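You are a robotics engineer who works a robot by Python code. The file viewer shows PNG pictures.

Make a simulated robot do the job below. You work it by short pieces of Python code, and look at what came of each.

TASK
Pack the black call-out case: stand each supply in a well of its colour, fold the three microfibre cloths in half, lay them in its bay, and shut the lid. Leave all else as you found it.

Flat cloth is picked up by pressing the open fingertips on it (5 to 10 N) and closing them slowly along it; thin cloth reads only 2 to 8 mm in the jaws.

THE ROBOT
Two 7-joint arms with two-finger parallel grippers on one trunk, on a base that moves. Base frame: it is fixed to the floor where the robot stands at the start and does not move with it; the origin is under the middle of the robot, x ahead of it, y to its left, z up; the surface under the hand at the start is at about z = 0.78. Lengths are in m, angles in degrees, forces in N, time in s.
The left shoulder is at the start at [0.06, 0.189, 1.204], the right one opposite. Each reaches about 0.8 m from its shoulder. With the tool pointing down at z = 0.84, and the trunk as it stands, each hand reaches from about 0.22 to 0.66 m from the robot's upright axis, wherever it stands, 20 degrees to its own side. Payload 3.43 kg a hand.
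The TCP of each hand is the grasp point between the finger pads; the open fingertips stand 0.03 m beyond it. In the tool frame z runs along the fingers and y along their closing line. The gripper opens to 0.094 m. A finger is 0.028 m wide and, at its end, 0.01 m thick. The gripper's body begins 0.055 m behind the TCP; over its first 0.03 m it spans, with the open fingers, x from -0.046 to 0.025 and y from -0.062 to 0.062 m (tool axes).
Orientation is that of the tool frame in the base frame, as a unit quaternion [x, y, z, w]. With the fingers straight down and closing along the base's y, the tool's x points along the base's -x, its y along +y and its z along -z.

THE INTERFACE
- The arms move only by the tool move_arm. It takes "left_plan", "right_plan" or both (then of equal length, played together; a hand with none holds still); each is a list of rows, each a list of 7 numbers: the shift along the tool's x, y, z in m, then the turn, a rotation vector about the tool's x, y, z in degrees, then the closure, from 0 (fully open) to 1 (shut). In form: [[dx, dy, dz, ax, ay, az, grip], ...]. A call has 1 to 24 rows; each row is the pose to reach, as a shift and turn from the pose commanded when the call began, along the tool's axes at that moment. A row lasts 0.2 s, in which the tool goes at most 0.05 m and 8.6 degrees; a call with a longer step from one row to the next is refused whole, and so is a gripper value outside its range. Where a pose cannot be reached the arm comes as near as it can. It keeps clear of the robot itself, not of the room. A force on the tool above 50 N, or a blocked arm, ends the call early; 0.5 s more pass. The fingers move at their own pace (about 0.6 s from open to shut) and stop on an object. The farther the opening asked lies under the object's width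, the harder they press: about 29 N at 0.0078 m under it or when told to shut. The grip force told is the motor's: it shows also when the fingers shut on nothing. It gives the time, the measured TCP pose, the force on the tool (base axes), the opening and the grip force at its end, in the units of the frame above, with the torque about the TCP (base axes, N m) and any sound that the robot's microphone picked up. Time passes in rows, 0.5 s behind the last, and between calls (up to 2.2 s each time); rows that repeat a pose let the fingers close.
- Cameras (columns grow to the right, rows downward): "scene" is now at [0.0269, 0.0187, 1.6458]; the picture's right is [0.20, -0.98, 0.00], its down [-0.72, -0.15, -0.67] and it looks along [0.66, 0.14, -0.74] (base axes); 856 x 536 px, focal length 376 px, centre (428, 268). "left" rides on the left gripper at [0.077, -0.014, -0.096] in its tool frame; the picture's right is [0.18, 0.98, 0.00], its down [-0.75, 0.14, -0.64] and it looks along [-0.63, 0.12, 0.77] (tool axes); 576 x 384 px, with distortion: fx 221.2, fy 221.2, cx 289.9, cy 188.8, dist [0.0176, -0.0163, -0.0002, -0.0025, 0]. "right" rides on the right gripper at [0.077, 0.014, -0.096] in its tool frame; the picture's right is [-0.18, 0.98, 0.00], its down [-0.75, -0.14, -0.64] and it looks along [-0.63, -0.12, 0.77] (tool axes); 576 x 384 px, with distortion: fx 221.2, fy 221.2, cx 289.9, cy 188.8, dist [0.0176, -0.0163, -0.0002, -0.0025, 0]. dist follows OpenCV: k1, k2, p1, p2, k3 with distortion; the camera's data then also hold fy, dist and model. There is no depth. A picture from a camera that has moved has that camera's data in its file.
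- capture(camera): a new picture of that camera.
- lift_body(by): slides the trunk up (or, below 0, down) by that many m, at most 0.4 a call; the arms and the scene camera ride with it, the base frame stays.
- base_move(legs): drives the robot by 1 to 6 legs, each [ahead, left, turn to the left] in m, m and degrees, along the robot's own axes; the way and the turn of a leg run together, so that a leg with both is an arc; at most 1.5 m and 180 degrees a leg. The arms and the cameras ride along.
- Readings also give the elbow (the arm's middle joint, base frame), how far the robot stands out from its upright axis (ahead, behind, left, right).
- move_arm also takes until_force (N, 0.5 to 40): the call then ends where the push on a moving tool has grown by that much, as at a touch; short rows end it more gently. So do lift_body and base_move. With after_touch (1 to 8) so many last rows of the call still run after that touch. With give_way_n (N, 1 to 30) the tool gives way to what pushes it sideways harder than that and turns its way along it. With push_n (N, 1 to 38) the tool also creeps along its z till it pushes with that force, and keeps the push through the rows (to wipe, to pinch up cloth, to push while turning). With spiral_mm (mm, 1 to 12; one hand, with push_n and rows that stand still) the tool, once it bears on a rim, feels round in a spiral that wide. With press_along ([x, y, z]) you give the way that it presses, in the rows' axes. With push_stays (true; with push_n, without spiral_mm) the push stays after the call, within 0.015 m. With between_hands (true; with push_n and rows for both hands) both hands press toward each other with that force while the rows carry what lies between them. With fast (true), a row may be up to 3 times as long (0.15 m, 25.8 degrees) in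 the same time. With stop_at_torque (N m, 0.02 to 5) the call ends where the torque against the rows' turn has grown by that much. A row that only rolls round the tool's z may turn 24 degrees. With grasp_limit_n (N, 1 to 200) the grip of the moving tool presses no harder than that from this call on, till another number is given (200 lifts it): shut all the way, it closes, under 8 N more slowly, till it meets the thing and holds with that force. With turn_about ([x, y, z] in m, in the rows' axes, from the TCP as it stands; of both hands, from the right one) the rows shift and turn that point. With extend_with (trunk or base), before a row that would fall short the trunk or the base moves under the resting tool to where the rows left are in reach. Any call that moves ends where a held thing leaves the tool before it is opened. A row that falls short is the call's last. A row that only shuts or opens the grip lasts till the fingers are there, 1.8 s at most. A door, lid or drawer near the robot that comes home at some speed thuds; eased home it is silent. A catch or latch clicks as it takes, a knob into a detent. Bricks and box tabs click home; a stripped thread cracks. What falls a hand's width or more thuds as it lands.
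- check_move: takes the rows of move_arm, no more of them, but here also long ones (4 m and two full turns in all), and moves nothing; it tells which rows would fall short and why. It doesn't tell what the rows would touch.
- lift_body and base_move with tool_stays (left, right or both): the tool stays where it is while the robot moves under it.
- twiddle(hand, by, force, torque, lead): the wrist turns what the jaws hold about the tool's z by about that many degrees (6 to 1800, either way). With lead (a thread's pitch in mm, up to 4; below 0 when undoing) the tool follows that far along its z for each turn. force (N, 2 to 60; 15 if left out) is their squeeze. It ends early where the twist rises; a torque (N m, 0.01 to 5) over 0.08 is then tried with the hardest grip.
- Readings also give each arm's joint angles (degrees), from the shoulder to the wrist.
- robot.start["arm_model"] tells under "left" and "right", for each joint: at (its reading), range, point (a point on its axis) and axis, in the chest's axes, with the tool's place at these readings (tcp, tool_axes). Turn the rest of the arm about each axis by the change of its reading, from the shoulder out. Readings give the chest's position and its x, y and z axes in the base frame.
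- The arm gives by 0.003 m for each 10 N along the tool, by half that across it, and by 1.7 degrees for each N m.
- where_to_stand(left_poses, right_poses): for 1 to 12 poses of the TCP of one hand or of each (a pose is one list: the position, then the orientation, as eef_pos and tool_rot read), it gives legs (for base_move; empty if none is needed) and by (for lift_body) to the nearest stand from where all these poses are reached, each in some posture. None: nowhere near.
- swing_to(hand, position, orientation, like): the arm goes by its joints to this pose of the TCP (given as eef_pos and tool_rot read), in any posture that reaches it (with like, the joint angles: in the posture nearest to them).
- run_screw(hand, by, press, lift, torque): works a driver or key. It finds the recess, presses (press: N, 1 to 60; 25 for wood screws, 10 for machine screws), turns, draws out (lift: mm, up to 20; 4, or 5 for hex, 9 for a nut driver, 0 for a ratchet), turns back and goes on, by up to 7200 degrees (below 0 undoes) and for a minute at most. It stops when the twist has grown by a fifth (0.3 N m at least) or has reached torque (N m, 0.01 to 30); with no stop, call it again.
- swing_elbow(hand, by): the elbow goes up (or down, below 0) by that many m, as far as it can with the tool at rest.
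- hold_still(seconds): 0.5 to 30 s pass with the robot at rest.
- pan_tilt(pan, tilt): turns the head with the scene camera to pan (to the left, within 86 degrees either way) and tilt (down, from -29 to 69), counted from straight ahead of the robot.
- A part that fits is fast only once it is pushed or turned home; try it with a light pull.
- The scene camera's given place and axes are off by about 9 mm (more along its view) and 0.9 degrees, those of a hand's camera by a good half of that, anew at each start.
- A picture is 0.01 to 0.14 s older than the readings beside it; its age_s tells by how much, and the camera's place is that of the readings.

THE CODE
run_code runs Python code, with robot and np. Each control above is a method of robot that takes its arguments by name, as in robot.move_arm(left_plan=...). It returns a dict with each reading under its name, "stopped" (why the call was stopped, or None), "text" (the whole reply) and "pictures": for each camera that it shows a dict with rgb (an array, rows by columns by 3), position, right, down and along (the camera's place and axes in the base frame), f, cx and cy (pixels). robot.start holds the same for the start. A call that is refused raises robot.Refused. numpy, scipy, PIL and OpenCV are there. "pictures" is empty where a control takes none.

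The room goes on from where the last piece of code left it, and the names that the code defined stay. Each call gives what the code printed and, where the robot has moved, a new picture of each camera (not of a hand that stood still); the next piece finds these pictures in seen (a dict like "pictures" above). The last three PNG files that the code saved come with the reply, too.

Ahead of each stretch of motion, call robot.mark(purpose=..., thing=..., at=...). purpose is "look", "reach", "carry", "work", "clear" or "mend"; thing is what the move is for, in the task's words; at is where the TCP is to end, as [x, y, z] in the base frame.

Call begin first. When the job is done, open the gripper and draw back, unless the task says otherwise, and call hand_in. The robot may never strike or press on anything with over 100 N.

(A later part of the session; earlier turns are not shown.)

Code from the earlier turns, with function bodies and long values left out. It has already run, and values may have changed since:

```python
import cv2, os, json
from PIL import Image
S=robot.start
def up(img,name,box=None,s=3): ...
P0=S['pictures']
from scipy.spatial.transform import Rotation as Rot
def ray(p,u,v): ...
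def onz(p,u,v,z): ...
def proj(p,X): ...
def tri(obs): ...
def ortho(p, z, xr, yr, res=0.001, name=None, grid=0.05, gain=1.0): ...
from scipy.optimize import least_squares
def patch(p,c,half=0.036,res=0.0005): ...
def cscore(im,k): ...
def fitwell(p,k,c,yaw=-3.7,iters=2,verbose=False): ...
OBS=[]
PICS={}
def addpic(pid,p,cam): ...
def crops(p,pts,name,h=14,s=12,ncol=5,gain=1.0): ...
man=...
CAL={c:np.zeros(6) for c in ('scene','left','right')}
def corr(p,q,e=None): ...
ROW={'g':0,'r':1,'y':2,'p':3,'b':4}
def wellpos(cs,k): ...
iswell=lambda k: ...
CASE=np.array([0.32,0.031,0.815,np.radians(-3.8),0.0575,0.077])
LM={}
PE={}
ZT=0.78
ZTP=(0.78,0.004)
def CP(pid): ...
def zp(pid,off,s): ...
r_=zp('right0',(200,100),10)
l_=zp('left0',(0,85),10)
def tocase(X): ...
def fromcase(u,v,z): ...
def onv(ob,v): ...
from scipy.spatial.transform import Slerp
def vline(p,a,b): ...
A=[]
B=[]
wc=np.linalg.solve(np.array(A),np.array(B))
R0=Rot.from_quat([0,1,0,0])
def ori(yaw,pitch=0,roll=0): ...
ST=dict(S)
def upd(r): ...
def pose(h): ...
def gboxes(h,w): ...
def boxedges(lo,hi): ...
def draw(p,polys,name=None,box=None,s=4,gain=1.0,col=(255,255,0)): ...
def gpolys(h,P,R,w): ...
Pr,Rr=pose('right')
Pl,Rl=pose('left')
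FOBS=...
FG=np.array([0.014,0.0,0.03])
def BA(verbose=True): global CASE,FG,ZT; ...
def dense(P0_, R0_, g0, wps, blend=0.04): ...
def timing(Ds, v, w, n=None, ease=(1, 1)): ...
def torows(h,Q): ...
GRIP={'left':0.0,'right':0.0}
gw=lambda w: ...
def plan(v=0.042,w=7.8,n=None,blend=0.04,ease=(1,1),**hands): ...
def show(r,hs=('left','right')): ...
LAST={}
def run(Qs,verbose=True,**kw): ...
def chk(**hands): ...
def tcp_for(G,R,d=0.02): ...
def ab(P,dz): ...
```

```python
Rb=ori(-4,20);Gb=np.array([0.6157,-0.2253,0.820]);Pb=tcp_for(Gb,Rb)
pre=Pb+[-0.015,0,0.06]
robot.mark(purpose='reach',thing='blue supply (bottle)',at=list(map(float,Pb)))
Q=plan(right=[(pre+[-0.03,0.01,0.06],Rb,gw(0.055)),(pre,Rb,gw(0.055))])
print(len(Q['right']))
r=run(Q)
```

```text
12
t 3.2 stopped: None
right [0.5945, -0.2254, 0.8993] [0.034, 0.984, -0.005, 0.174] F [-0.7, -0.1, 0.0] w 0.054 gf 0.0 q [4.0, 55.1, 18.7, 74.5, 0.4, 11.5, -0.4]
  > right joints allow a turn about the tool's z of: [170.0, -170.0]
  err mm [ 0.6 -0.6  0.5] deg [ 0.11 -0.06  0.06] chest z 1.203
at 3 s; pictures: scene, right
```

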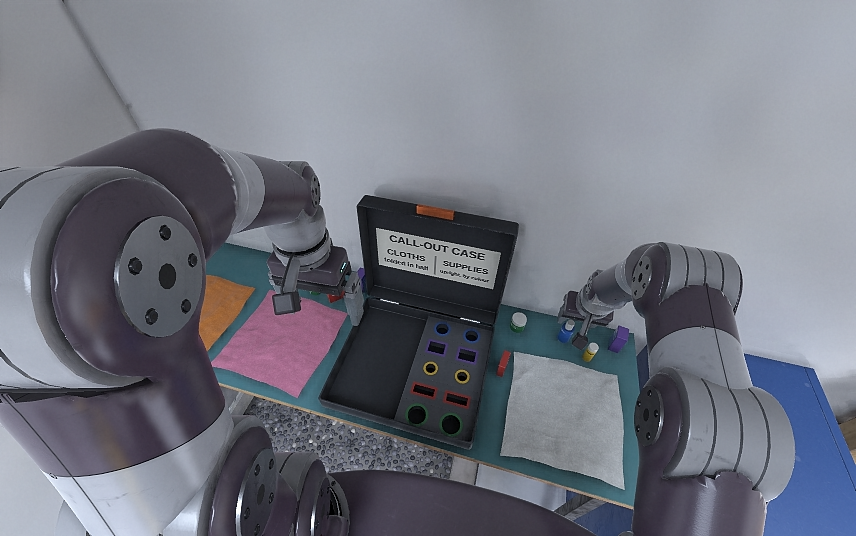

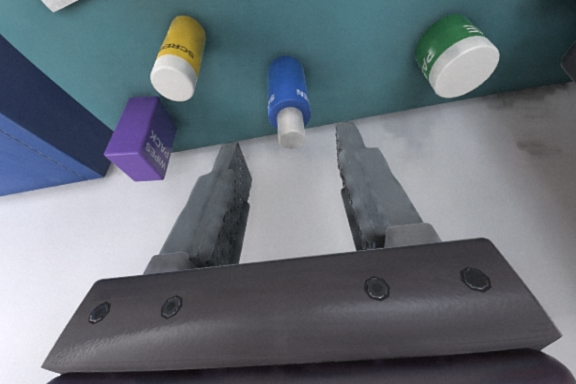

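```python
from scipy.ndimage import map_coordinates, gaussian_filter
def cam(h,p=None): return corr(p or LAST[h],CAL[h])
# shapes: dims dict
DIM={'b':dict(r=0.0135,h=0.052,rc=0.008,H=0.071),'y':dict(r=0.0105,h=0.045,rc=0.0105,H=0.055),'g':dict(r=0.018,h=0.028,rc=0.0185,H=0.038),'p':dict(a=0.019,b=0.012,H=0.06),'r':dict(a=0.023,b=0.007,H=0.046)}
def parts(k,d):
    if 'r' in d: return [('c',d['r'],0,d['h']),('c',d['rc'],d['h'],d['H'])]
    return [('b',(-d['a'],-d['b'],0),(d['a'],d['b'],d['H']))]
def hitbox(o,X,lo,hi,eps=0.0):
    D=X-o;D=np.where(abs(D)<1e-9,1e-9,D);t1=(np.array(lo)+eps-o)/D;t2=(np.array(hi)-eps-o)/D
    a=np.minimum(t1,t2).max(1);b=np.maximum(t1,t2).min(1);return (a<b)&(a<1)&(b>0)
def hitcyl(o,X,r,z0,z1,eps=0.0004):
    D=X-o;A=(D[:,:2]**2).sum(1);B=D[:,:2]@o[:2];C=o[:2]@o[:2]-(r-eps)**2;dis=B*B-A*C;s=np.sqrt(np.maximum(dis,0))
    dz=np.where(abs(D[:,2])<1e-9,1e-9,D[:,2]);t1=(z0+eps-o[2])/dz;t2=(z1-eps-o[2])/dz
    a=np.maximum((-B-s)/A,np.minimum(t1,t2));b=np.minimum((-B+s)/A,np.maximum(t1,t2));return (dis>0)&(a<b)&(a<1)
def edgepts(k,d,o):
    X=[];Tn=[]
    for pt in parts(k,d):
        if pt[0]=='c':
            _,r,z0,z1=pt;th=np.arange(0,360,10)*np.pi/180
            for z in(z0,z1):
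                X.append(np.c_[r*np.cos(th),r*np.sin(th),np.full(len(th),z)]);Tn.append(np.c_[-np.sin(th),np.cos(th),0*th])
            a0=np.arctan2(o[1],o[0]);da=np.arccos(min(1,r/np.hypot(o[0],o[1])))
            for a in(a0+da,a0-da):
                t=np.linspace(0.12,0.88,12 if z0==0 else 5);X.append(np.c_[r*np.cos(a)+0*t,r*np.sin(a)+0*t,z0+t*(z1-z0)]);Tn.append(np.tile([0,0,1.],(len(t),1)))
        else:
            for a,b in boxedges(pt[1],pt[2]):
                t=np.linspace(0.15,0.85,10)[:,None];X.append(a+t*(b-a));Tn.append(np.tile((b-a)/np.linalg.norm(b-a),(10,1)))
    return np.vstack(X),np.vstack(Tn)
def objT(q): return np.array(q[:3]),Rot.from_rotvec([q[4],q[5],0])*Rot.from_euler('z',q[3])
def fboxes(w):
    b=[]
    for g in(1,-1):
        for lo,hi in [((-0.015,w/2-0.0005,0.0),(0.0155,w/2+0.012,0.031)),((-0.016,w/2-0.001,-0.06),(0.016,w/2+0.02,0.003))]:
            y=sorted([g*lo[1],g*hi[1]]);b.append(((lo[0],y[0],lo[2]),(hi[0],y[1],hi[2])))
    b.append(((-0.046,-0.05,-0.085),(0.025,0.05,-0.055)));return b
def fitobj(k,q,views,free=('x','y'),dims=(),rng=(6,4,2.5,1.5),prior=None,quiet=False):
    # q: x,y,z(bottom),yaw,rx,ry ; views: list of (camera picture, hand or None)
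    q=np.array(q,float);d=dict(DIM[k]);names=['x','y','z','yaw','rx','ry'];idx=[names.index(f) for f in free];q00=q.copy()
    G=[gaussian_filter(np.sqrt(p['rgb'].astype(float)),(0.6,0.6,0)) for p,_ in views]
    def unp(x):
        qq=q.copy();qq[idx]=x[:len(idx)];dd=dict(d);dd.update(zip(dims,x[len(idx):]));return qq,dd
    def geo(qq,dd,p):
        t,R=objT(qq);o=R.inv().apply(p['position']-t);X,Tn=edgepts(k,dd,o);return o,X,t+R.apply(X),R.apply(Tn)
    x=np.r_[q[idx],[d[n] for n in dims]]
    for rg in rng:
        qq,dd=unp(x);M=[]
        for (p,hand),g in zip(views,G):
            o,X,W,Tn=geo(qq,dd,p);vis=np.ones(len(X),bool)
            for pt in parts(k,dd): vis&=~(hitcyl(o,X,*pt[1:]) if pt[0]=='c' else hitbox(o,X,pt[1],pt[2],0.0003))
            if hand:
                P,R,w=hand
                for lo,hi in fboxes(w): vis&=~hitbox(R.inv().apply(p['position']-P),R.inv().apply(W-P),lo,hi)
            uv=proj(p,W);tt=proj(p,W+Tn*1e-4)-uv;n=np.c_[-tt[:,1],tt[:,0]];n/=np.linalg.norm(n,axis=1)[:,None]+1e-12
            H_,W_=g.shape[:2];vis&=(uv[:,0]>3)&(uv[:,0]<W_-4)&(uv[:,1]>3)&(uv[:,1]<H_-4)
            s=np.arange(-rg-0.5,rg+0.51,0.25);Pn=uv[:,None]+s[None,:,None]*n[:,None]
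            val=np.stack([map_coordinates(g[...,c],[Pn[...,1],Pn[...,0]],order=1,mode='nearest') for c in range(3)],-1)
            gr=np.linalg.norm(val[:,4:]-val[:,:-4],axis=2);sm=s[2:-2]
            j=np.argmax(gr*np.exp(-0.5*(sm/(rg*1.0))**2),1)
            for _ in range(4):
                ii=np.arange(len(j));up_=gr[ii,np.minimum(j+1,len(sm)-1)]>gr[ii,j];dn=gr[ii,np.maximum(j-1,0)]>gr[ii,j];j=j+up_-(dn&~up_)
            st=gr[np.arange(len(j)),j];vis&=(st>0.35)&(j>0)&(j<len(sm)-1)
            M.append((vis,uv+sm[j][:,None]*n,n,np.minimum(st,1.2)/1.2))
        def f(x):
            qq,dd=unp(x);r=[]
            for (p,_),(vis,tg,n,wt) in zip(views,M):
                r.append((((proj(p,geo(qq,dd,p)[2])-tg)*n).sum(1)*wt)[vis])
            if prior: r.append([(qq[names.index(a)]-q00[names.index(a)])/s*2 for a,s in prior.items()])
            r.append([(dd[n]-d[n])/0.004 for n in dims])
            return np.concatenate(r)
        res=least_squares(f,x,loss='cauchy',f_scale=max(0.5,rg/4),x_scale=[0.001 if i<3 else 0.03 for i in idx]+[0.001]*len(dims));x=res.x
    qq,dd=unp(x)
    if not quiet: print(k,'pos',qq[:3],'yaw/tilt',np.round(np.degrees(qq[3:]),1),{a:round(float(dd[a]),4) for a in dims},'n',len(res.fun),'med',round(float(np.median(abs(res.fun))),2))
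    return qq,dd
def opolys(k,q,d=None):
    d=d or DIM[k];t,R=objT(q);L=[]
    for pt in parts(k,d):
        if pt[0]=='c':
            th=np.linspace(0,2*np.pi,37)
            for z in pt[2:]: L.append(t+R.apply(np.c_[pt[1]*np.cos(th),pt[1]*np.sin(th),0*th+z]))
        else: L+=[t+R.apply(np.linspace(a,b,4)) for a,b in boxedges(pt[1],pt[2])]
    return L
def hv(h): return (cam(h),(*pose(h),ST[h+'_grip_width']))
OB={'bR':[0.6157,-0.2253,ZT,0,0,0],'yR':[0.568,-0.281,ZT,0,0,0],'gR':[0.6231,-0.1028,ZT,0,0,0],'pR':[0.619,-0.354,ZT,np.radians(-15),0,0],'rR':[0.496,-0.073,ZT,np.radians(-12.5),0,0]}
addpic('right1',LAST['right'],'right');addpic('scene1',LAST['scene'],'scene')
V1=hv('right');pol=[];FIT={}
for n in ('bR','yR','gR','pR'):
    k=n[0];FIT[n]=fitobj(k,OB[n],[V1],free=('x','y')+(('yaw',) if k=='p' else ()),dims=tuple(DIM[k]),rng=(8,6,4,2.5,1.5));pol+=opolys(k,*FIT[n])
draw(V1[0],pol,'a.png',(80,0,520,200),4)
for n in ('bR','yR','gR','pR'):
    k=n[0];fitobj(k,OB[n],[(cam('scene'),None)],free=('x','y'),rng=(2,1.5,1.5))
```

```text
Traceback (most recent call last):
  File "code13", line 85, in <module>
    addpic('right1',LAST['right'],'right');addpic('scene1',LAST['scene'],'scene')
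                    ~~~~^^^^^^^^^
KeyError: 'right'
at 3 s; pictures: none, as the robot has not moved
```

```python
print(r['pictures'].keys(),seen.keys())
def snap(*hs):
    for h in hs:
        rr=robot.capture(camera=h);LAST[h]=rr['pictures'][h]
snap('right','scene')
addpic('right1',LAST['right'],'right');addpic('scene1',LAST['scene'],'scene')
V1=hv('right');pol=[];FIT={}
for n in ('bR','yR','gR','pR'):
    k=n[0];FIT[n]=fitobj(k,OB[n],[V1],free=('x','y')+(('yaw',) if k=='p' else ()),dims=tuple(DIM[k]),rng=(8,6,4,2.5,1.5));pol+=opolys(k,*FIT[n])
draw(V1[0],pol,'a.png',(80,0,520,200),4)
for n in ('bR','yR','gR','pR'):
    k=n[0];fitobj(k,OB[n],[(cam('scene'),None)],free=('x','y'),rng=(2,1.5,1.5))
```

```text
dict_keys([]) dict_keys(['scene', 'right', 'left'])
b pos [ 0.6069 -0.2244  0.7795] yaw/tilt [0. 0. 0.] {'r': 0.0089, 'h': 0.0591, 'rc': 0.0089, 'H': 0.081} n 83 med 0.18
y pos [ 0.5659 -0.283   0.7795] yaw/tilt [0. 0. 0.] {'r': 0.0113, 'h': 0.0457, 'rc': 0.0112, 'H': 0.0565} n 129 med 0.24
g pos [ 0.6224 -0.1026  0.7795] yaw/tilt [0. 0. 0.] {'r': 0.0192, 'h': 0.0299, 'rc': 0.0193, 'H': 0.0404} n 126 med 0.2
p pos [ 0.6169 -0.3554  0.7795] yaw/tilt [-15.5   0.    0. ] {'a': 0.019, 'b': 0.0124, 'H': 0.0631} n 89 med 0.2
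b pos [ 0.6171 -0.2238  0.7795] yaw/tilt [0. 0. 0.] {} n 119 med 0.57
y pos [ 0.5679 -0.2799  0.7795] yaw/tilt [0. 0. 0.] {} n 125 med 0.5
g pos [ 0.6268 -0.1027  0.7795] yaw/tilt [0. 0. 0.] {} n 114 med 0.25
p pos [ 0.6207 -0.3529  0.7795] yaw/tilt [-15.   0.   0.] {} n 84 med 0.23
at 3 s; pictures: a.png
```

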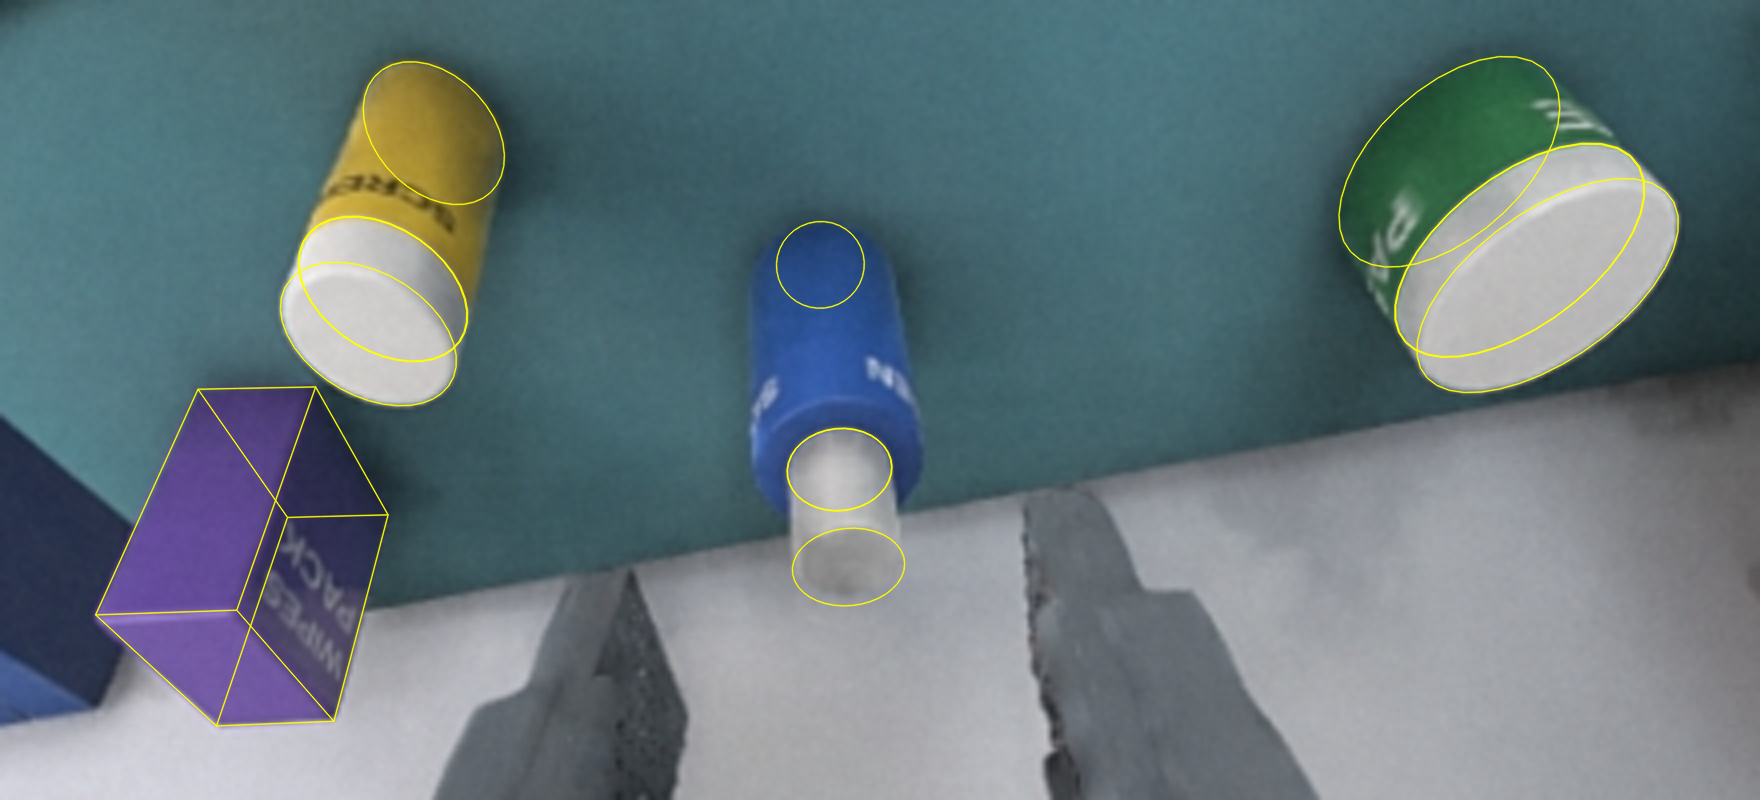

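```python
for n in ('yR','gR','pR'): DIM[n[0]]=FIT[n][1];OB[n]=FIT[n][0]
DIM['b']=dict(r=0.0142,h=0.055,rc=0.008,H=0.075)
FIT['bR']=fitobj('b',[0.6135,-0.2253,ZT,0,0,0],[V1],dims=('r','h','rc','H'),rng=(3,2.5,1.5,1.5))
draw(V1[0],opolys('b',*FIT['bR']),'a.png',(220,30,370,180),6)
print(proj(V1[0],LM['wFR']))
crops(V1[0],[(52,11)],'b.png',ncol=1)
```

```text
b pos [ 0.6136 -0.2257  0.7795] yaw/tilt [0. 0. 0.] {'r': 0.0154, 'h': 0.0558, 'rc': 0.0094, 'H': 0.0748} n 90 med 0.23
[[62.2673 14.4519]]
at 3 s; pictures: a.png, b.png
```

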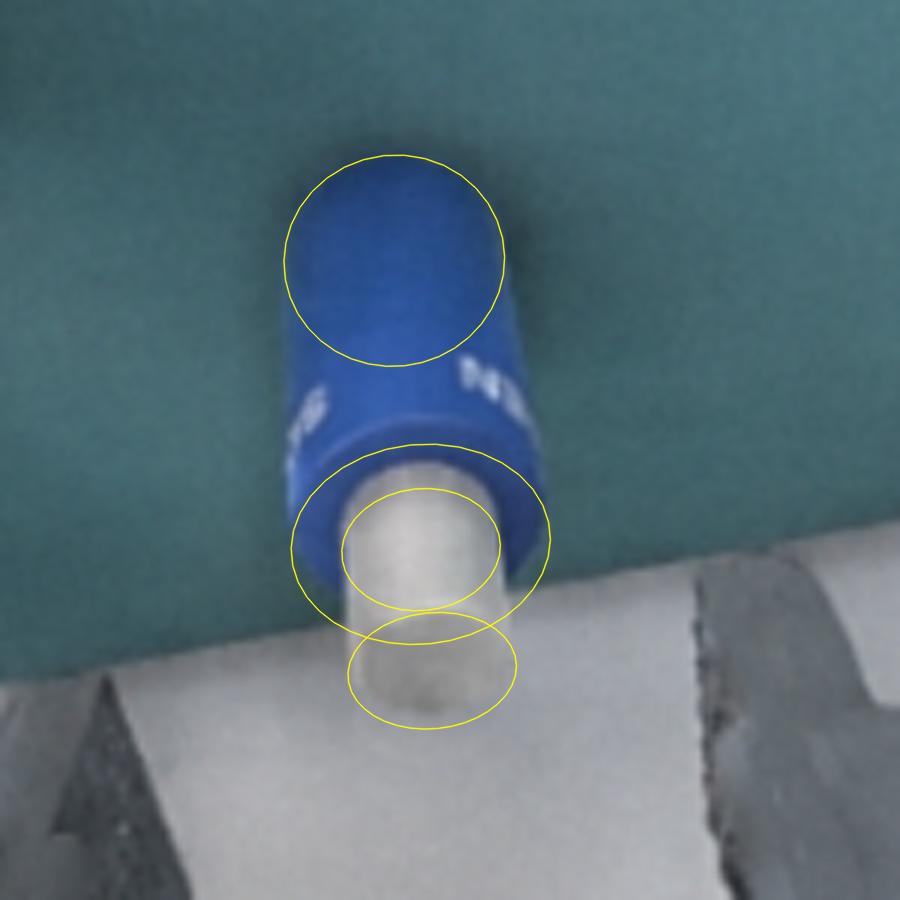

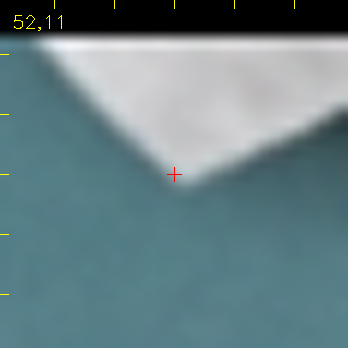

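```python
DIM['b']=dict(r=0.0152,h=0.051,rc=0.009,H=0.072)
FIT['bR']=fitobj('b',[0.6135,-0.2253,ZT,0,0,0],[V1],dims=('r','h','rc','H'),rng=(2.5,1.5,1.5));DIM['b']=FIT['bR'][1];OB['bR']=FIT['bR'][0]
def addobj(pid,p,n,q,d,sig=0.6):
    t,R=objT(q)
    for nm,X in (('t_'+n,t),('Z_'+n,t+R.apply([0,0,d['H']]))):
        uv=proj(p,X)[0];OBS.append((pid,nm,uv[0],uv[1],sig));LM.setdefault(nm,X.copy())
for n in ('bR','yR','gR','pR'): addobj('right1',V1[0],n,*FIT[n],sig=1.0)
OBS.append(('right1','wFR',52.7,12.4,1.0))
def wells_in(pid,keys,sig=0.3,p=None):
    p=p or CP(pid)
    for k in keys:
        uv,cc,inf=fitwell(p,k,wellpos(CASE,k));print(pid,k,np.round((cc-wellpos(CASE,k))[:2]*1000,1),inf)
        if inf['rms']<0.12: OBS.append((pid,k,uv[0],uv[1],sig))
ALLW=[a+b for a in 'grypb' for b in 'RL']
wells_in('scene1',ALLW)
for k,(u,v) in man['scene0'].items():
    if k[0] in 'wt': OBS.append(('scene1',k,u,v,0.6))
ps=CP('scene1')
for n in ('bR','yR','gR','pR'):
    q,d=fitobj(n[0],OB[n],[(ps,None)],dims=('H',),rng=(2,1.5,1.5));addobj('scene1',ps,n,q,d,0.5)
for pid,ns in (('left0',('bR','yR','gR')),('right0',('bR','gR'))):
    for n in ns:
        q,d=fitobj(n[0],OB[n],[(CP(pid),None)],dims=('H',),rng=(2,1.5,1.5));addobj(pid,CP(pid),n,q,d,0.5)
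BA()
for k in LM:
    if '_' in k: print(k,LM[k])
V1=(CP('right1'),V1[1]);pol=[]
for n in ('bR','yR','gR','pR'):
    k=n[0];FIT[n]=fitobj(k,np.r_[LM['t_'+n][:2],ZT,OB[n][3:]],[V1],free=('x','y')+(('yaw',) if k=='p' else ()),dims=tuple(DIM[k]),rng=(3,2,1.5));pol+=opolys(k,*FIT[n])
draw(V1[0],pol,'a.png',(80,0,520,200),4)
```

```text
b pos [ 0.6135 -0.2256  0.7795] yaw/tilt [0. 0. 0.] {'r': 0.0153, 'h': 0.0516, 'rc': 0.0094, 'H': 0.0724} n 117 med 0.21
scene1 gR [1.6 0.7] {'scale': np.float64(0.987), 'amp': 29, 'rms': 0.053, 'vis': np.float64(1.0)}
scene1 gL [1.8 0.8] {'scale': np.float64(0.985), 'amp': 31, 'rms': 0.069, 'vis': np.float64(1.0)}
scene1 rR [1.7 0.8] {'scale': np.float64(1.004), 'amp': 79, 'rms': 0.034, 'vis': np.float64(1.0)}
scene1 rL [1.8 0.9] {'scale': np.float64(0.999), 'amp': 87, 'rms': 0.03, 'vis': np.float64(1.0)}
scene1 yR [1.8 0.8] {'scale': np.float64(0.949), 'amp': 111, 'rms': 0.02, 'vis': np.float64(1.0)}
scene1 yL [1.9 0.9] {'scale': np.float64(0.951), 'amp': 112, 'rms': 0.023, 'vis': np.float64(1.0)}
scene1 pR [2.  0.9] {'scale': np.float64(0.994), 'amp': 40, 'rms': 0.027, 'vis': np.float64(1.0)}
scene1 pL [2.1 0.9] {'scale': np.float64(0.995), 'amp': 41, 'rms': 0.024, 'vis': np.float64(1.0)}
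scene1 bR [2.  0.9] {'scale': np.float64(1.023), 'amp': 57, 'rms': 0.048, 'vis': np.float64(1.0)}
scene1 bL [2.2 1.1] {'scale': np.float64(1.022), 'amp': 56, 'rms': 0.05, 'vis': np.float64(1.0)}
b pos [ 0.6173 -0.2237  0.7795] yaw/tilt [0. 0. 0.] {'H': 0.0726} n 122 med 0.23
y pos [ 0.5672 -0.2794  0.7795] yaw/tilt [0. 0. 0.] {'H': 0.0583} n 126 med 0.25
g pos [ 0.6269 -0.1023  0.7795] yaw/tilt [0. 0. 0.] {'H': 0.0393} n 119 med 0.23
p pos [ 0.6195 -0.3521  0.7795] yaw/tilt [-15.5   0.    0. ] {'H': 0.0622} n 87 med 0.26
b pos [ 0.6148 -0.224   0.7795] yaw/tilt [0. 0. 0.] {'H': 0.0715} n 122 med 0.25
y pos [ 0.5668 -0.2789  0.7795] yaw/tilt [0. 0. 0.] {'H': 0.0568} n 131 med 0.22
g pos [ 0.6247 -0.1027  0.7795] yaw/tilt [0. 0. 0.] {'H': 0.0397} n 115 med 0.25
b pos [ 0.6154 -0.2246  0.7795] yaw/tilt [0. 0. 0.] {'H': 0.0714} n 113 med 0.23
g pos [ 0.6248 -0.103   0.7795] yaw/tilt [0. 0. 0.] {'H': 0.0397} n 107 med 0.24
left0 rms px 0.09 pose err mm/deg [-0.8  0.2  0.9] [-0.03  0.17 -0.01]
right0 rms px 0.10 pose err mm/deg [0.9 0.1 0.6] [-0.14 -0.07 -0.01]
right1 rms px 0.20 pose err mm/deg [ 0.8  0.6 -0.8] [ 0.13 -0.06 -0.11]
scene0 rms px 0.10 pose err mm/deg [ 0.3  0.6 -0.3] [-0.07  0.06 -0.02]
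scene1 rms px 0.15 pose err mm/deg [-0.3 -0.  -0.2] [-0.03  0.04 -0.01]
scene [-3.7  1.7  6.7] [-0.51  0.32 -0.14]
left [ 1.1 -0.9  0.5] [0.24 0.03 0.03]
right [-0.1 -1.2 15. ] [-0.11 -0.23  0.16]
case [ 0.3237  0.0281  0.8066 -0.0678  0.0575  0.0774] -3.8865707011405948 zt 0.7814387283102323 fg [0.014  0.0005 0.0297]
t_bR [ 0.6128 -0.2246  0.7815]
Z_bR [ 0.6131 -0.2247  0.8526]
t_yR [ 0.5654 -0.2805  0.7813]
Z_yR [ 0.5658 -0.2811  0.8366]
t_gR [ 0.6222 -0.1033  0.7815]
Z_gR [ 0.6223 -0.1033  0.8212]
t_pR [ 0.6156 -0.3523  0.7814]
Z_pR [ 0.6159 -0.3527  0.843 ]
b pos [ 0.6128 -0.2246  0.7814] yaw/tilt [0. 0. 0.] {'r': 0.0151, 'h': 0.0508, 'rc': 0.0093, 'H': 0.0737} n 113 med 0.21
y pos [ 0.5656 -0.2809  0.7814] yaw/tilt [0. 0. 0.] {'r': 0.0111, 'h': 0.045, 'rc': 0.011, 'H': 0.0556} n 129 med 0.25
g pos [ 0.6222 -0.1033  0.7814] yaw/tilt [0. 0. 0.] {'r': 0.0191, 'h': 0.0295, 'rc': 0.0191, 'H': 0.0397} n 129 med 0.15
p pos [ 0.6155 -0.3521  0.7814] yaw/tilt [-15.7   0.    0. ] {'a': 0.0186, 'b': 0.0122, 'H': 0.062} n 89 med 0.21
at 3 s; pictures: a.png
```

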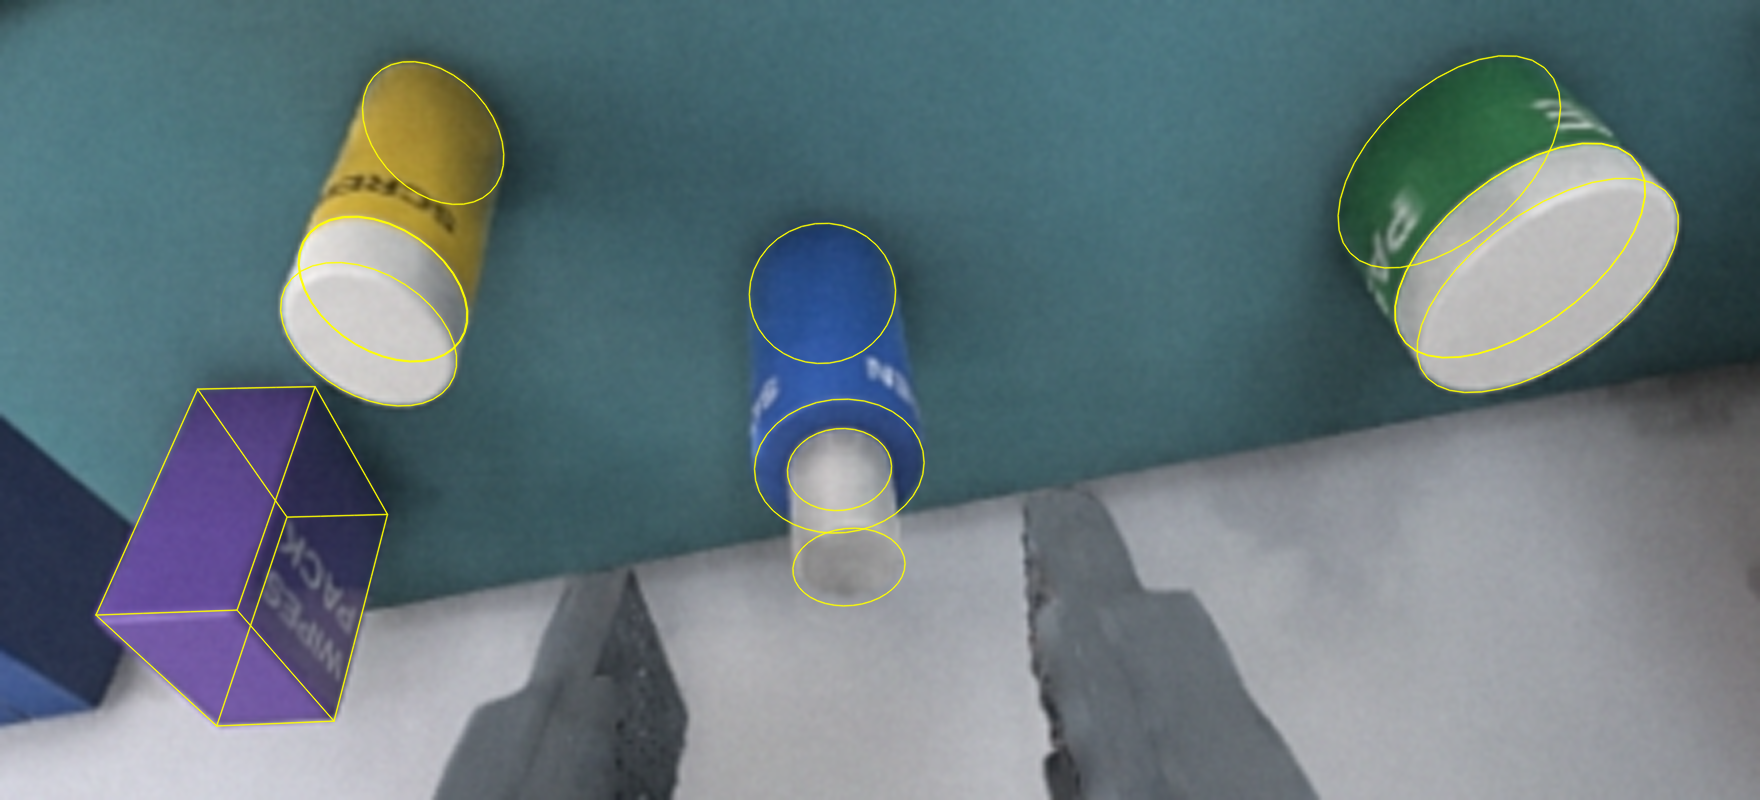

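```python
DIM.update({'b':dict(r=0.015,h=0.051,rc=0.009,H=0.072),'y':dict(r=0.011,h=0.045,rc=0.011,H=0.0555),'g':dict(r=0.019,h=0.0295,rc=0.019,H=0.0398),'p':dict(a=0.0185,b=0.012,H=0.062)})
for n in ('bR','yR','gR','pR'): OB[n]=FIT[n][0]
def told(pid,X):
    # a point of the map in the coordinates that the arm tells at the posture of picture pid
    e=PE[pid];c=corr(PICS[pid],CAL[PICS[pid]['cam']])['position']
    return c+Rot.from_rotvec(e[3:]).inv().apply(np.array(X)-c-e[:3])
def closerow(Q,h,g,n=1):
    Q[h]=np.vstack([Q[h]]+[np.r_[Q[h][-1][:7],g]]*n);return Q
Gb=told('right1',ab(OB['bR'][:3],0.039));Pb=tcp_for(Gb,Rb);print(Gb,Pb)
robot.mark(purpose='reach',thing='blue supply (bottle)',at=list(map(float,Pb)))
Q=plan(right=[(Pb,Rb,gw(0.046))],v=0.028)
r=run(closerow(Q,'right',1.0),grasp_limit_n=16)
snap('right')
q,d=fitobj('b',np.r_[Gb[:2],Gb[2]-0.039,0,0,0],[hv('right')],free=('x','y','z'),rng=(4,2.5,1.5))
draw(cam('right'),opolys('b',q),'a.png',(190,60,400,260),4)
```

```text
[ 0.6119 -0.2253  0.8211] [ 0.605  -0.2248  0.8399]
t 5.8 stopped: None
right [0.6041, -0.2242, 0.84] [0.034, 0.984, -0.004, 0.174] F [-0.5, -0.3, 0.0] w 0.0288 gf 13.4 q [3.8, 66.2, 17.8, 65.6, 0.4, 10.2, -0.2]
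  > right joints allow a turn about the tool's z of: [170.0, -170.0]
  err mm [-0.9  0.6  0.1] deg [ 0.22 -0.06  0.08] chest z 1.203
b pos [ 0.6108 -0.2245  0.7822] yaw/tilt [0. 0. 0.] {} n 101 med 0.29
at 6 s; pictures: scene, right, a.png
```

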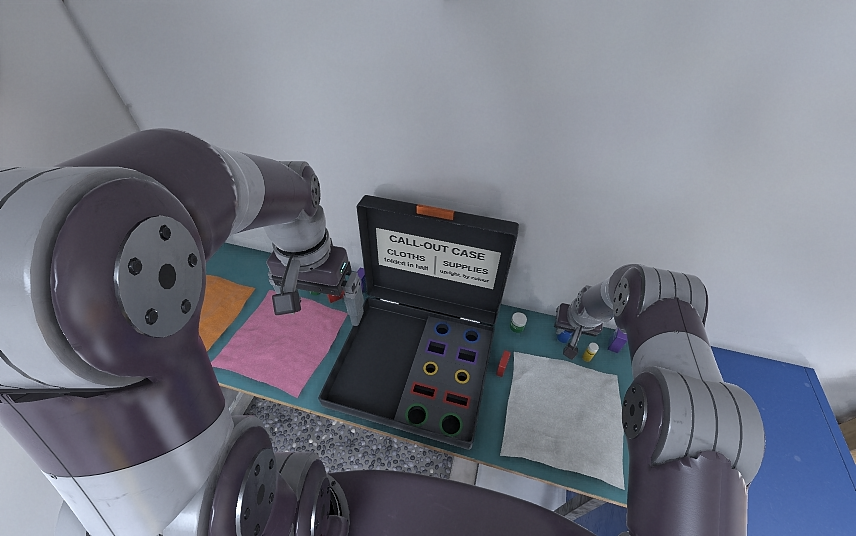

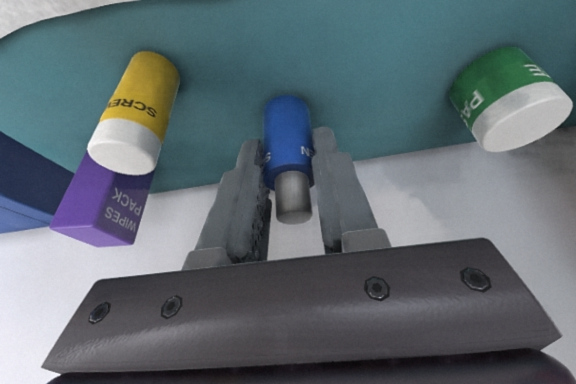

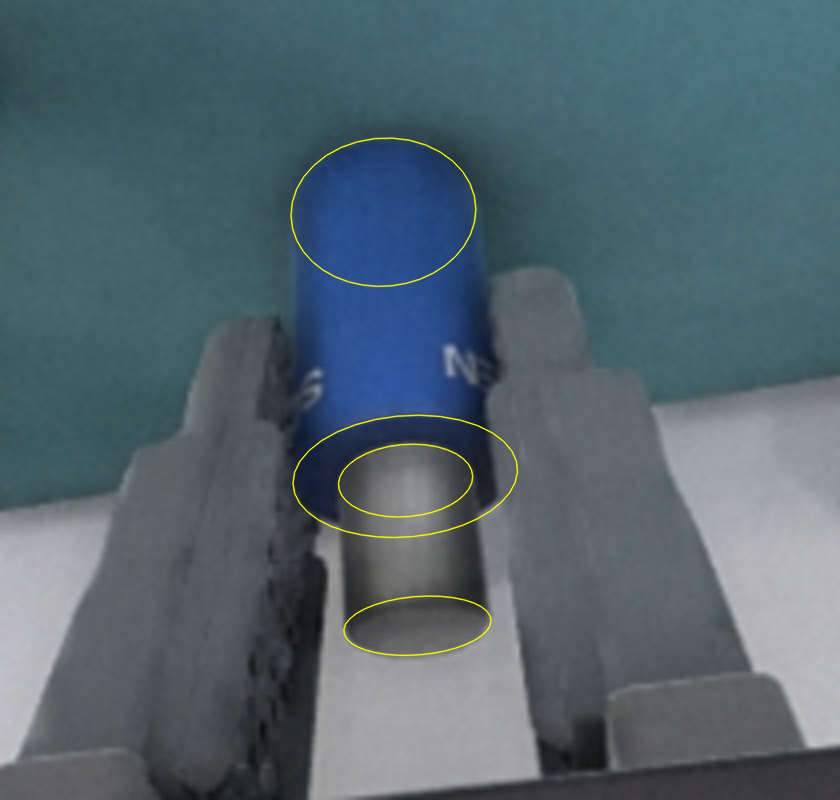

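```python
HELD={}
def sethold(h,k,q):
    t,Ro=objT(q);P,R=pose(h);HELD[h]=(k,R.inv().apply(t-P),R.inv()*Ro)
def heldq(h,P=None,R=None):
    if P is None: P,R=pose(h)
    k,t,Ro=HELD[h];T_=P+R.apply(t);Rw=R*Ro;z=Rw.apply([0,0,1]);ax=np.cross([0,0,1],z);ax=ax/max(np.linalg.norm(ax),1e-9)*np.arccos(min(1,z[2]))
    yaw=(Rot.from_rotvec(ax).inv()*Rw).as_rotvec()[2];return np.r_[T_,yaw,ax[:2]]
def gboxes(h,w):
    s=1 if h=='right' else -1;b=[]
    for g in(1,-1):
        b+=[((-0.014,g*w/2,0.01),(0.014,g*(w/2+0.0105),0.03)),((-0.015,g*w/2,-0.065),(0.015,g*(w/2+0.0175),0.01))]
    b+=[((-0.046,-0.05,-0.105),(0.027,0.05,-0.055)),((-0.03,-0.042,-0.24),(0.03,0.042,-0.105)),((-0.042,-0.03,-0.24),(0.042,0.03,-0.105)),((0.062,s*0.015-0.018,-0.122),(0.097,s*0.015+0.018,-0.082))]
    return b
def gpts(h,w):
    L=[]
    for lo,hi in gboxes(h,w):
        for a,b in boxedges(lo,hi): L.append(np.linspace(a,b,max(2,int(np.linalg.norm(b-a)/0.007)+1)))
    return np.vstack(L)
def sdbox(X,lo,hi):
    c=(np.array(lo)+hi)/2;e=(np.array(hi)-lo)/2;d=abs(X-c)-e;return np.linalg.norm(np.maximum(d,0),axis=1)+np.minimum(d.max(1),0)
LIDANG=96.5;HINGE=(0.265,0.826);CU=(-0.034,0.263);CV=(-0.053,0.299);RIMZ=0.826
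def casec(X):
    a=CASE[3];d=X[:,:2]-CASE[:2];return np.c_[d[:,0]*np.cos(a)+d[:,1]*np.sin(a),-d[:,0]*np.sin(a)+d[:,1]*np.cos(a),X[:,2]]
def dists(X,skip=()):
    C=casec(X);D={}
    a=np.radians(LIDANG);du=C[:,0]-HINGE[0];dz=C[:,2]-HINGE[1]
    Lc=np.c_[-du*np.cos(a)+dz*np.sin(a),C[:,1],du*np.sin(a)+dz*np.cos(a)]  # along lid, v, depth
    D['lid']=np.min([sdbox(Lc,(0,CV[0],0.04),(0.299,CV[1],0.047)),sdbox(Lc,(0,CV[0],0),(0.299,CV[0]+0.005,0.047)),sdbox(Lc,(0,CV[1]-0.005,0),(0.299,CV[1],0.047)),sdbox(Lc,(0.294,CV[0],0),(0.299,CV[1],0.047)),sdbox(Lc,(0,CV[0],0),(0.005,CV[1],0.047))],0)
    D['rim']=np.min([sdbox(C,(CU[0],CV[0],0.78),(CU[1],CV[0]+0.005,RIMZ)),sdbox(C,(CU[0],CV[1]-0.005,0.78),(CU[1],CV[1],RIMZ)),sdbox(C,(CU[0],CV[0],0.78),(CU[0]+0.005,CV[1],RIMZ)),sdbox(C,(CU[1]-0.005,CV[0],0.78),(CU[1],CV[1],RIMZ))],0)
    D['foam']=sdbox(C,(CU[0],CV[0],0.78),(CU[1],0.124,CASE[2]));D['wall']=0.378-C[:,0];D['lwall']=0.925-C[:,1];D['table']=C[:,2]-ZT
    for n,q in OB.items():
        t,R=objT(q);Y=R.inv().apply(X-t);dd=[]
        for pt in parts(n[0],DIM[n[0]]):
            if pt[0]=='b': dd.append(sdbox(Y,pt[1],pt[2]))
            else: dd.append(sdbox(np.c_[np.hypot(Y[:,0],Y[:,1]),0*Y[:,0],Y[:,2]],(-pt[1],-1,pt[2]),(pt[1],1,pt[3])))
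        D[n]=np.min(dd,0)
    return {k:float(v.min()) for k,v in D.items() if k not in skip}
def clearance(h,Q,skip=(),held=False,lim=0.025,w=None,start=True):
    best={};P0_,R0_=pose(h);Q=np.vstack([np.r_[P0_,R0_.as_quat(),GRIP[h]],Q]) if start else np.array(Q)
    for i in range(1,len(Q)):
        if Q[i,3:7]@Q[i-1,3:7]<0: Q[i,3:7]*=-1
    for s in np.arange(0,len(Q)-0.99,0.25):
        q=np.array([np.interp(s,np.arange(len(Q)),Q[:,j]) for j in range(8)]);R=Rot.from_quat(q[3:7])
        ww=w or (ST[h+'_grip_width'] if held else 0.094*(1-q[7]));X=q[:3]+R.apply(gpts(h,ww))
        ds=dists(X,skip)
        if held: ds.update({'held-'+k:v for k,v in dists(np.vstack(opolys(HELD[h][0],heldq(h,q[:3],R))),tuple(skip)+('table','foam')).items()})
        for k,v in ds.items():
            if k not in best or v<best[k][0]: best[k]=(v,s)
    out={k:(round(v[0]*1000),float(v[1])) for k,v in best.items() if v[0]<lim};print('clear mm (row):',out);return out
OB.update({'rR':np.array([0.494,-0.073,ZT,np.radians(-12.5),0,0]),'yL':np.array([0.588,0.350,ZT,0,0,0]),'gL':np.array([0.627,0.473,ZT,0,0,0]),'pL':np.array([0.671,0.346,ZT,np.radians(-11),0,0]),'rL':np.array([0.614,0.408,ZT,np.radians(-56),0,0])})
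sethold('right','b',q);del OB['bR']
def place_pose(h,X,yaw=None):
    # tool pose that stands the held thing upright with its foot at X (turned to yaw, if given)
    k,t,Ro=HELD[h];q=heldq(h);Rw=Rot.from_euler('z',q[3] if yaw is None else yaw);R=Rw*Ro.inv();return np.array(X)-R.apply(t),R
Ph,Rh=place_pose('right',ab(wellpos(CASE,'bL'),0.014));P,R=pose('right')
Q=plan(right=[(P+[-0.008,0,0.062],R,None),(np.array([0.535,-0.13,0.918]),Rh,None),(Ph+[-0.008,-0.02,0.035],Rh,None),(Ph,Rh,None)],blend=0.03)
c=clearance('right',Q['right'],held=True);print(len(Q['right']),Ph)
if min([v[0] for v in c.values()]+[99])>=6:
    robot.mark(purpose='carry',thing='blue supply (bottle)',at=list(map(float,Ph+[0,0,-0.034])))
    r=run(Q)
```

```text
clear mm (row): {'yR': (22, 0.0), 'held-lid': (21, 11.75), 'held-rim': (13, 12.0)}
12 [0.5518 0.0901 0.8784]
t 9.3 stopped: None
right [0.553, 0.0899, 0.8774] [0.034, 0.984, -0.007, 0.175] F [-0.5, 0.2, -0.1] w 0.0288 gf 13.7 q [-33.9, 61.1, 28.9, 47.2, -25.9, 29.2, 59.1]
  > right joints allow a turn about the tool's z of: [120.0, -230.0]
  err mm [ 1.2 -0.2 -1. ] deg [-0.34 -0.1  -0.06] chest z 1.2032
at 9 s; pictures: scene, right
```

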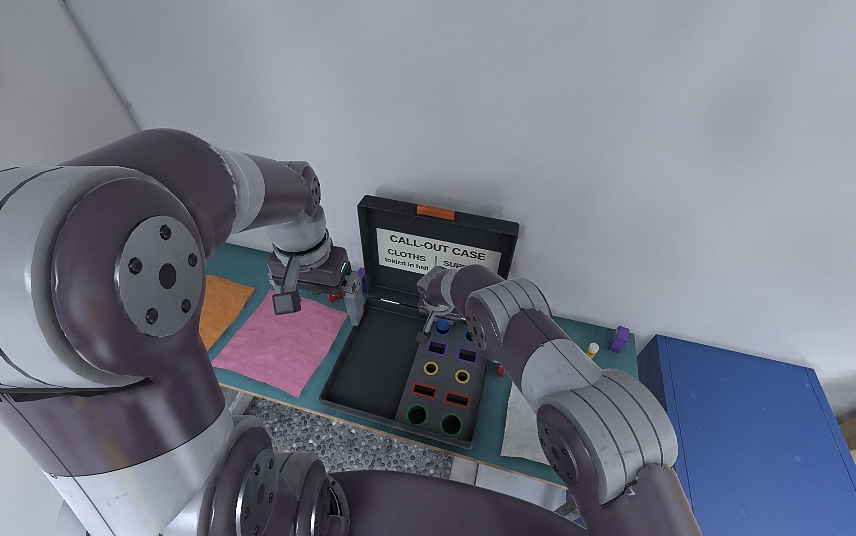

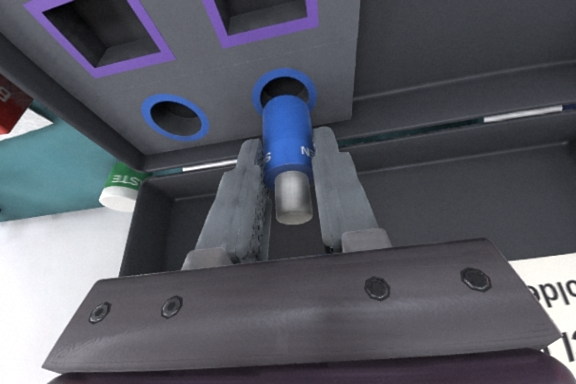

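```python
WD={'g':[0.0203,0.0203,0.005],'r':[0.0085,0.0245,0.005],'y':[0.0122,0.0122,0.005],'p':[0.0137,0.020,0.005],'b':[0.0162,0.0162,0.005]}
def wellpts(k,wd):
    a,b,t=wd;X=[];Tn=[]
    for e in(0,t):
        if k[0] in 'gyb':
            th=np.arange(0,360,10)*np.pi/180;X.append(np.c_[(a+e)*np.cos(th),(a+e)*np.sin(th),0*th]);Tn.append(np.c_[-np.sin(th),np.cos(th),0*th])
        else:
            s=np.linspace(-0.85,0.85,9)
            for g in(1,-1):
                X.append(np.c_[g*(a+e)+0*s,s*(b+e),0*s]);Tn.append(np.tile([0,1.,0],(9,1)));X.append(np.c_[s*(a+e),g*(b+e)+0*s,0*s]);Tn.append(np.tile([1.,0,0],(9,1)))
    return np.vstack(X)+[ROW[k[0]]*CASE[4],CASE[5]*(k[1]=='L'),0],np.vstack(Tn)
def occl(p,W,hand,objs):
    hid=np.zeros(len(W),bool)
    if hand:
        P,R,w=hand
        for lo,hi in fboxes(w): hid|=hitbox(R.inv().apply(p['position']-P),R.inv().apply(W-P),lo,hi,-0.001)
    for k,q in objs:
        t,R=objT(q);o=R.inv().apply(p['position']-t);X=R.inv().apply(W-t)
        for pt in parts(k,DIM[k]): hid|=(hitcyl(o,X,*pt[1:],eps=-0.002) if pt[0]=='c' else hitbox(o,X,pt[1],pt[2],-0.002))
    return hid
def fitcase(view,objs=(),dims=(),rng=(7,5,3,2,1.5),x0=None,tilt=0.3,name=None,keys=ALLW,box=None):
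    p,hand=view;g=gaussian_filter(np.sqrt(p['rgb'].astype(float)),(0.6,0.6,0));H_,W_=g.shape[:2]
    piv=np.array([2*CASE[4],CASE[5]/2,0])
    if hand:
        piv=np.r_[tocase(hand[0])[:2],0]
    x=np.zeros(6+3*len(dims))
    if x0 is not None: x[:6]=x0
    def wds(x):
        wd={k:list(v) for k,v in WD.items()}
        for i,k in enumerate(dims): wd[k]=list(np.array(wd[k])+x[6+3*i:9+3*i])
        return wd
    def tw(x,X):
        Rc=Rot.from_euler('z',CASE[3]);return CASE[:3]+Rc.apply(piv)+x[:3]+(Rot.from_rotvec(x[3:6])*Rc).apply(X-piv)
    def geo(x):
        wd=wds(x);L=[wellpts(k,wd[k[0]]) for k in keys];X=np.vstack([l[0] for l in L]);Tn=np.vstack([l[1] for l in L]);W=tw(x,X);return W,tw(x,X+Tn)-W
    kk=np.concatenate([[k[0]]*72 for k in keys]);sgn=None
    for rg in rng:
        W,Tn=geo(x);uv=proj(p,W);vis=~occl(p,W,hand,objs)&(uv[:,0]>3)&(uv[:,0]<W_-4)&(uv[:,1]>3)&(uv[:,1]<H_-4)&((W-p['position'])@p['along']/np.linalg.norm(W-p['position'],axis=1)>0.5)
        tt=proj(p,W+Tn*1e-4)-uv;n=np.c_[-tt[:,1],tt[:,0]];n/=np.linalg.norm(n,axis=1)[:,None]+1e-12
        # n is made to point into the coloured band
        mid=np.vstack([np.vstack([wellpts(k,[WD[k[0]][0]+0.0025,WD[k[0]][1]+0.0025,0])[0]]) for k in keys]);um=proj(p,tw(x,mid));n*=np.sign(((um-uv)*n).sum(1))[:,None]
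        s=np.arange(-rg-0.5,rg+0.51,0.25);Pn=uv[:,None]+s[None,:,None]*n[:,None]
        val=np.stack([map_coordinates(p['rgb'][...,c].astype(float),[Pn[...,1],Pn[...,0]],order=1,mode='nearest') for c in range(3)],-1)
        sc=np.zeros(val.shape[:2])
        for k in 'grypb': sc[kk==k]=cscore(val[kk==k],k)
        from scipy.ndimage import gaussian_filter1d
        sc=gaussian_filter1d(sc,2.5,axis=1,mode='nearest');gr=sc[:,4:]-sc[:,:-4];sm=s[2:-2];j=np.argmax(gr,1);st=gr.max(1);vis&=(st>3)&(j>0)&(j<len(sm)-1)
        tg=uv+sm[j][:,None]*n
        def f(x): return np.r_[((proj(p,geo(x)[0])-tg)*n).sum(1)[vis],x[3:5]/np.radians(tilt)*2,x[5]/np.radians(2),x[:3]/0.02,x[6:]/0.002]
        res=least_squares(f,x,loss='cauchy',f_scale=max(0.5,rg/4),x_scale=[0.001]*3+[0.01]*3+[0.001]*(3*len(dims)));x=res.x
    print('case offset mm',np.round(x[:3]*1000,1),'deg',np.round(np.degrees(x[3:6]),2),'n',vis.sum(),'med',round(float(np.median(abs(res.fun))),2),{k:np.round(wds(x)[k],4) for k in dims})
    out={k:tw(x,np.array([[ROW[k[0]]*CASE[4],CASE[5]*(k[1]=='L'),0]]))[0] for k in ALLW};out['yaw']=CASE[3]+x[5];out['x']=x[:6]
    if name:
        W=geo(x)[0];pol=[W[i:i+9] for i in range(0,len(W),9)]
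        for k,q in objs: pol+=opolys(k,q)
        draw(p,pol,name,box or (0,0,576,260),3,1.3)
    return out
snap('right')
qh,_=fitobj('b',heldq('right'),[hv('right')],free=('x','y','z','rx','ry'),rng=(2.5,1.5),prior={'z':0.0005,'rx':0.02,'ry':0.02});print('carried',heldq('right'))
WF=fitcase(hv('right'),[('b',qh)],dims=('b','p'),name='a.png')
print('well',WF['bL'],'foot-well mm',(qh[:3]-WF['bL'])*1000,(heldq('right')[:3]-WF['bL'])*1000)
```

```text
b pos [0.559  0.0896 0.8206] yaw/tilt [-0.1 -0.5 -0.8] {} n 104 med 0.24
carried [ 0.5598  0.0893  0.8196 -0.001  -0.006  -0.0018]
case offset mm [-1.9  0.   1.9] deg [0.07 0.03 0.06] n 198 med 0.01 {'b': array([0.016 , 0.0162, 0.0053]), 'p': array([0.0141, 0.0201, 0.0053])}
well [0.5566 0.0898 0.8084] foot-well mm [ 2.3634 -0.2659 12.118 ] [ 3.1645 -0.588  11.1912]
at 9 s; pictures: a.png
```

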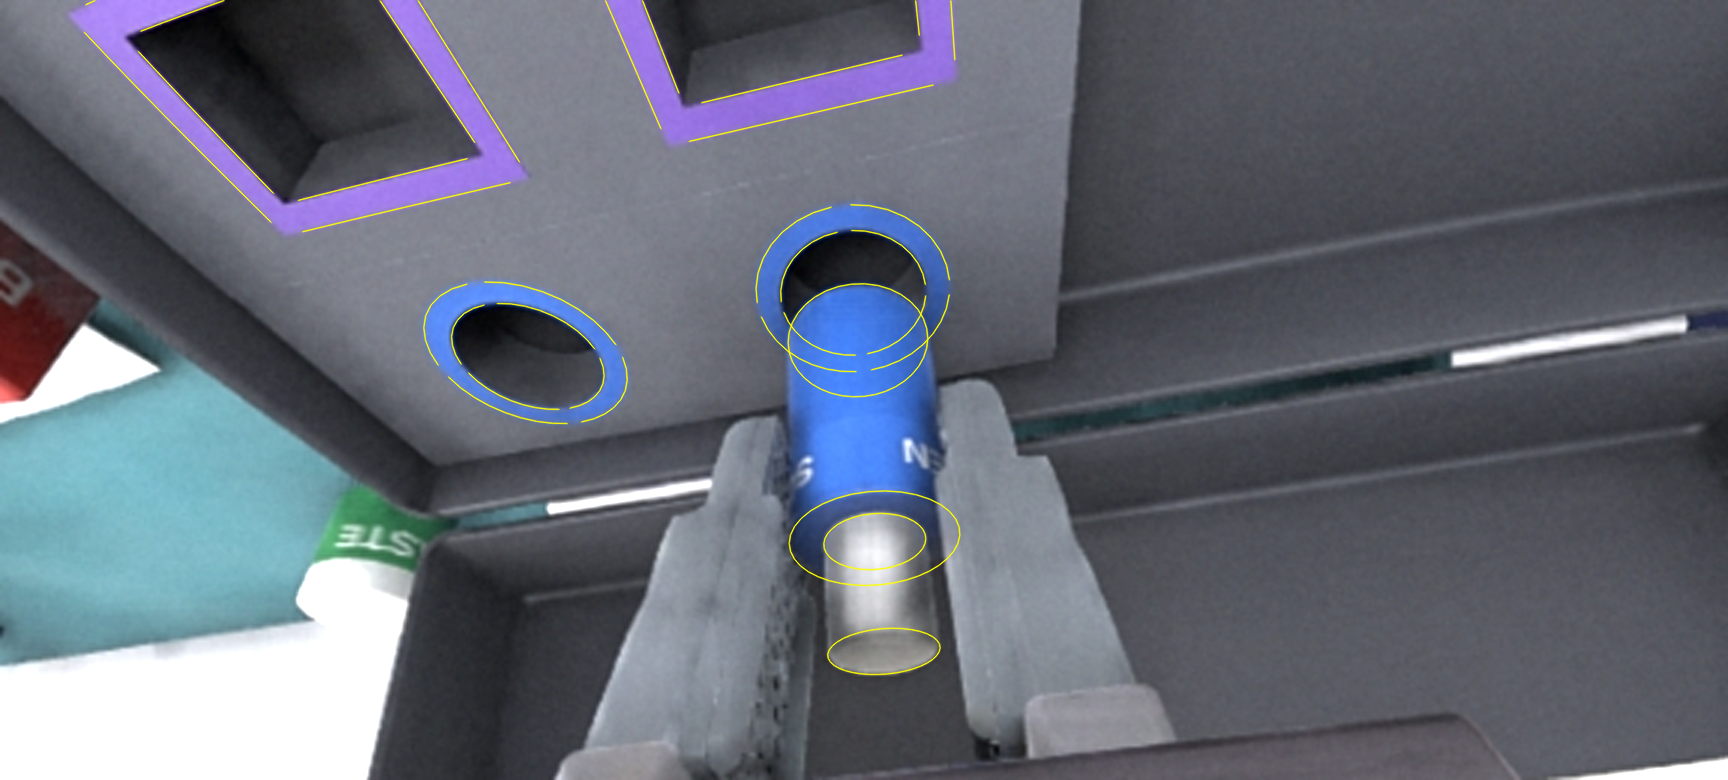

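```python
WD['b']=[0.016,0.016,0.0053];WD['p']=[0.0141,0.0201,0.0053]
def insert(h,foot,well,Rn=None,depth=0.025,force=6,thing=''):
    # foot: the held thing's foot as seen now; Rn: turn (world) to apply about the foot
    P,R=pose(h);Rn=Rn or Rot.identity();R2=Rn*R;off=Rn.apply(P-foot)
    hz=foot[2]-well[2];zs=[z for z in (0.005,-0.002,-0.010,-0.018,-depth) if z<hz-0.001]
    Q=np.array([np.r_[ab(well,z)+off,R2.as_quat(),GRIP[h]] for z in zs])
    robot.mark(purpose='carry',thing=thing,at=list(map(float,Q[-1][:3]+[0,0,0.004])))
    r=run({h:Q},until_force=force);P2,_=pose(h);d=(well[2]+off[2]-P2[2]);print('depth in well mm',round(d*1000,1));return d
foot=(qh[:3]+heldq('right')[:3])/2
d=insert('right',foot,WF['bL'],thing='blue supply (bottle)')
```

```text
t 11.4 stopped: stopped in row 5 (right hand): the force on the tool changed by as much as was asked; the commanded pose now lies on the row's line, as far along as the tool got
right [0.5507, 0.09, 0.848] [0.034, 0.984, -0.008, 0.175] F [-0.4, -0.1, -0.3] w 0.0288 gf 14.4 q [-34.1, 65.9, 28.6, 44.1, -27.2, 27.9, 60.6]
  > right joints allow a turn about the tool's z of: [120.0, -240.0]
  > stopped in row 5 (right hand): the force on the tool changed by as much as was asked; the commanded pose now lies on the row's line, as far along as the tool got
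  err mm [ 0.5 -0.3  7.3] deg [-0.11  0.   -0.02] chest z 1.2031
depth in well mm 17.7
at 11 s; pictures: scene, right
```

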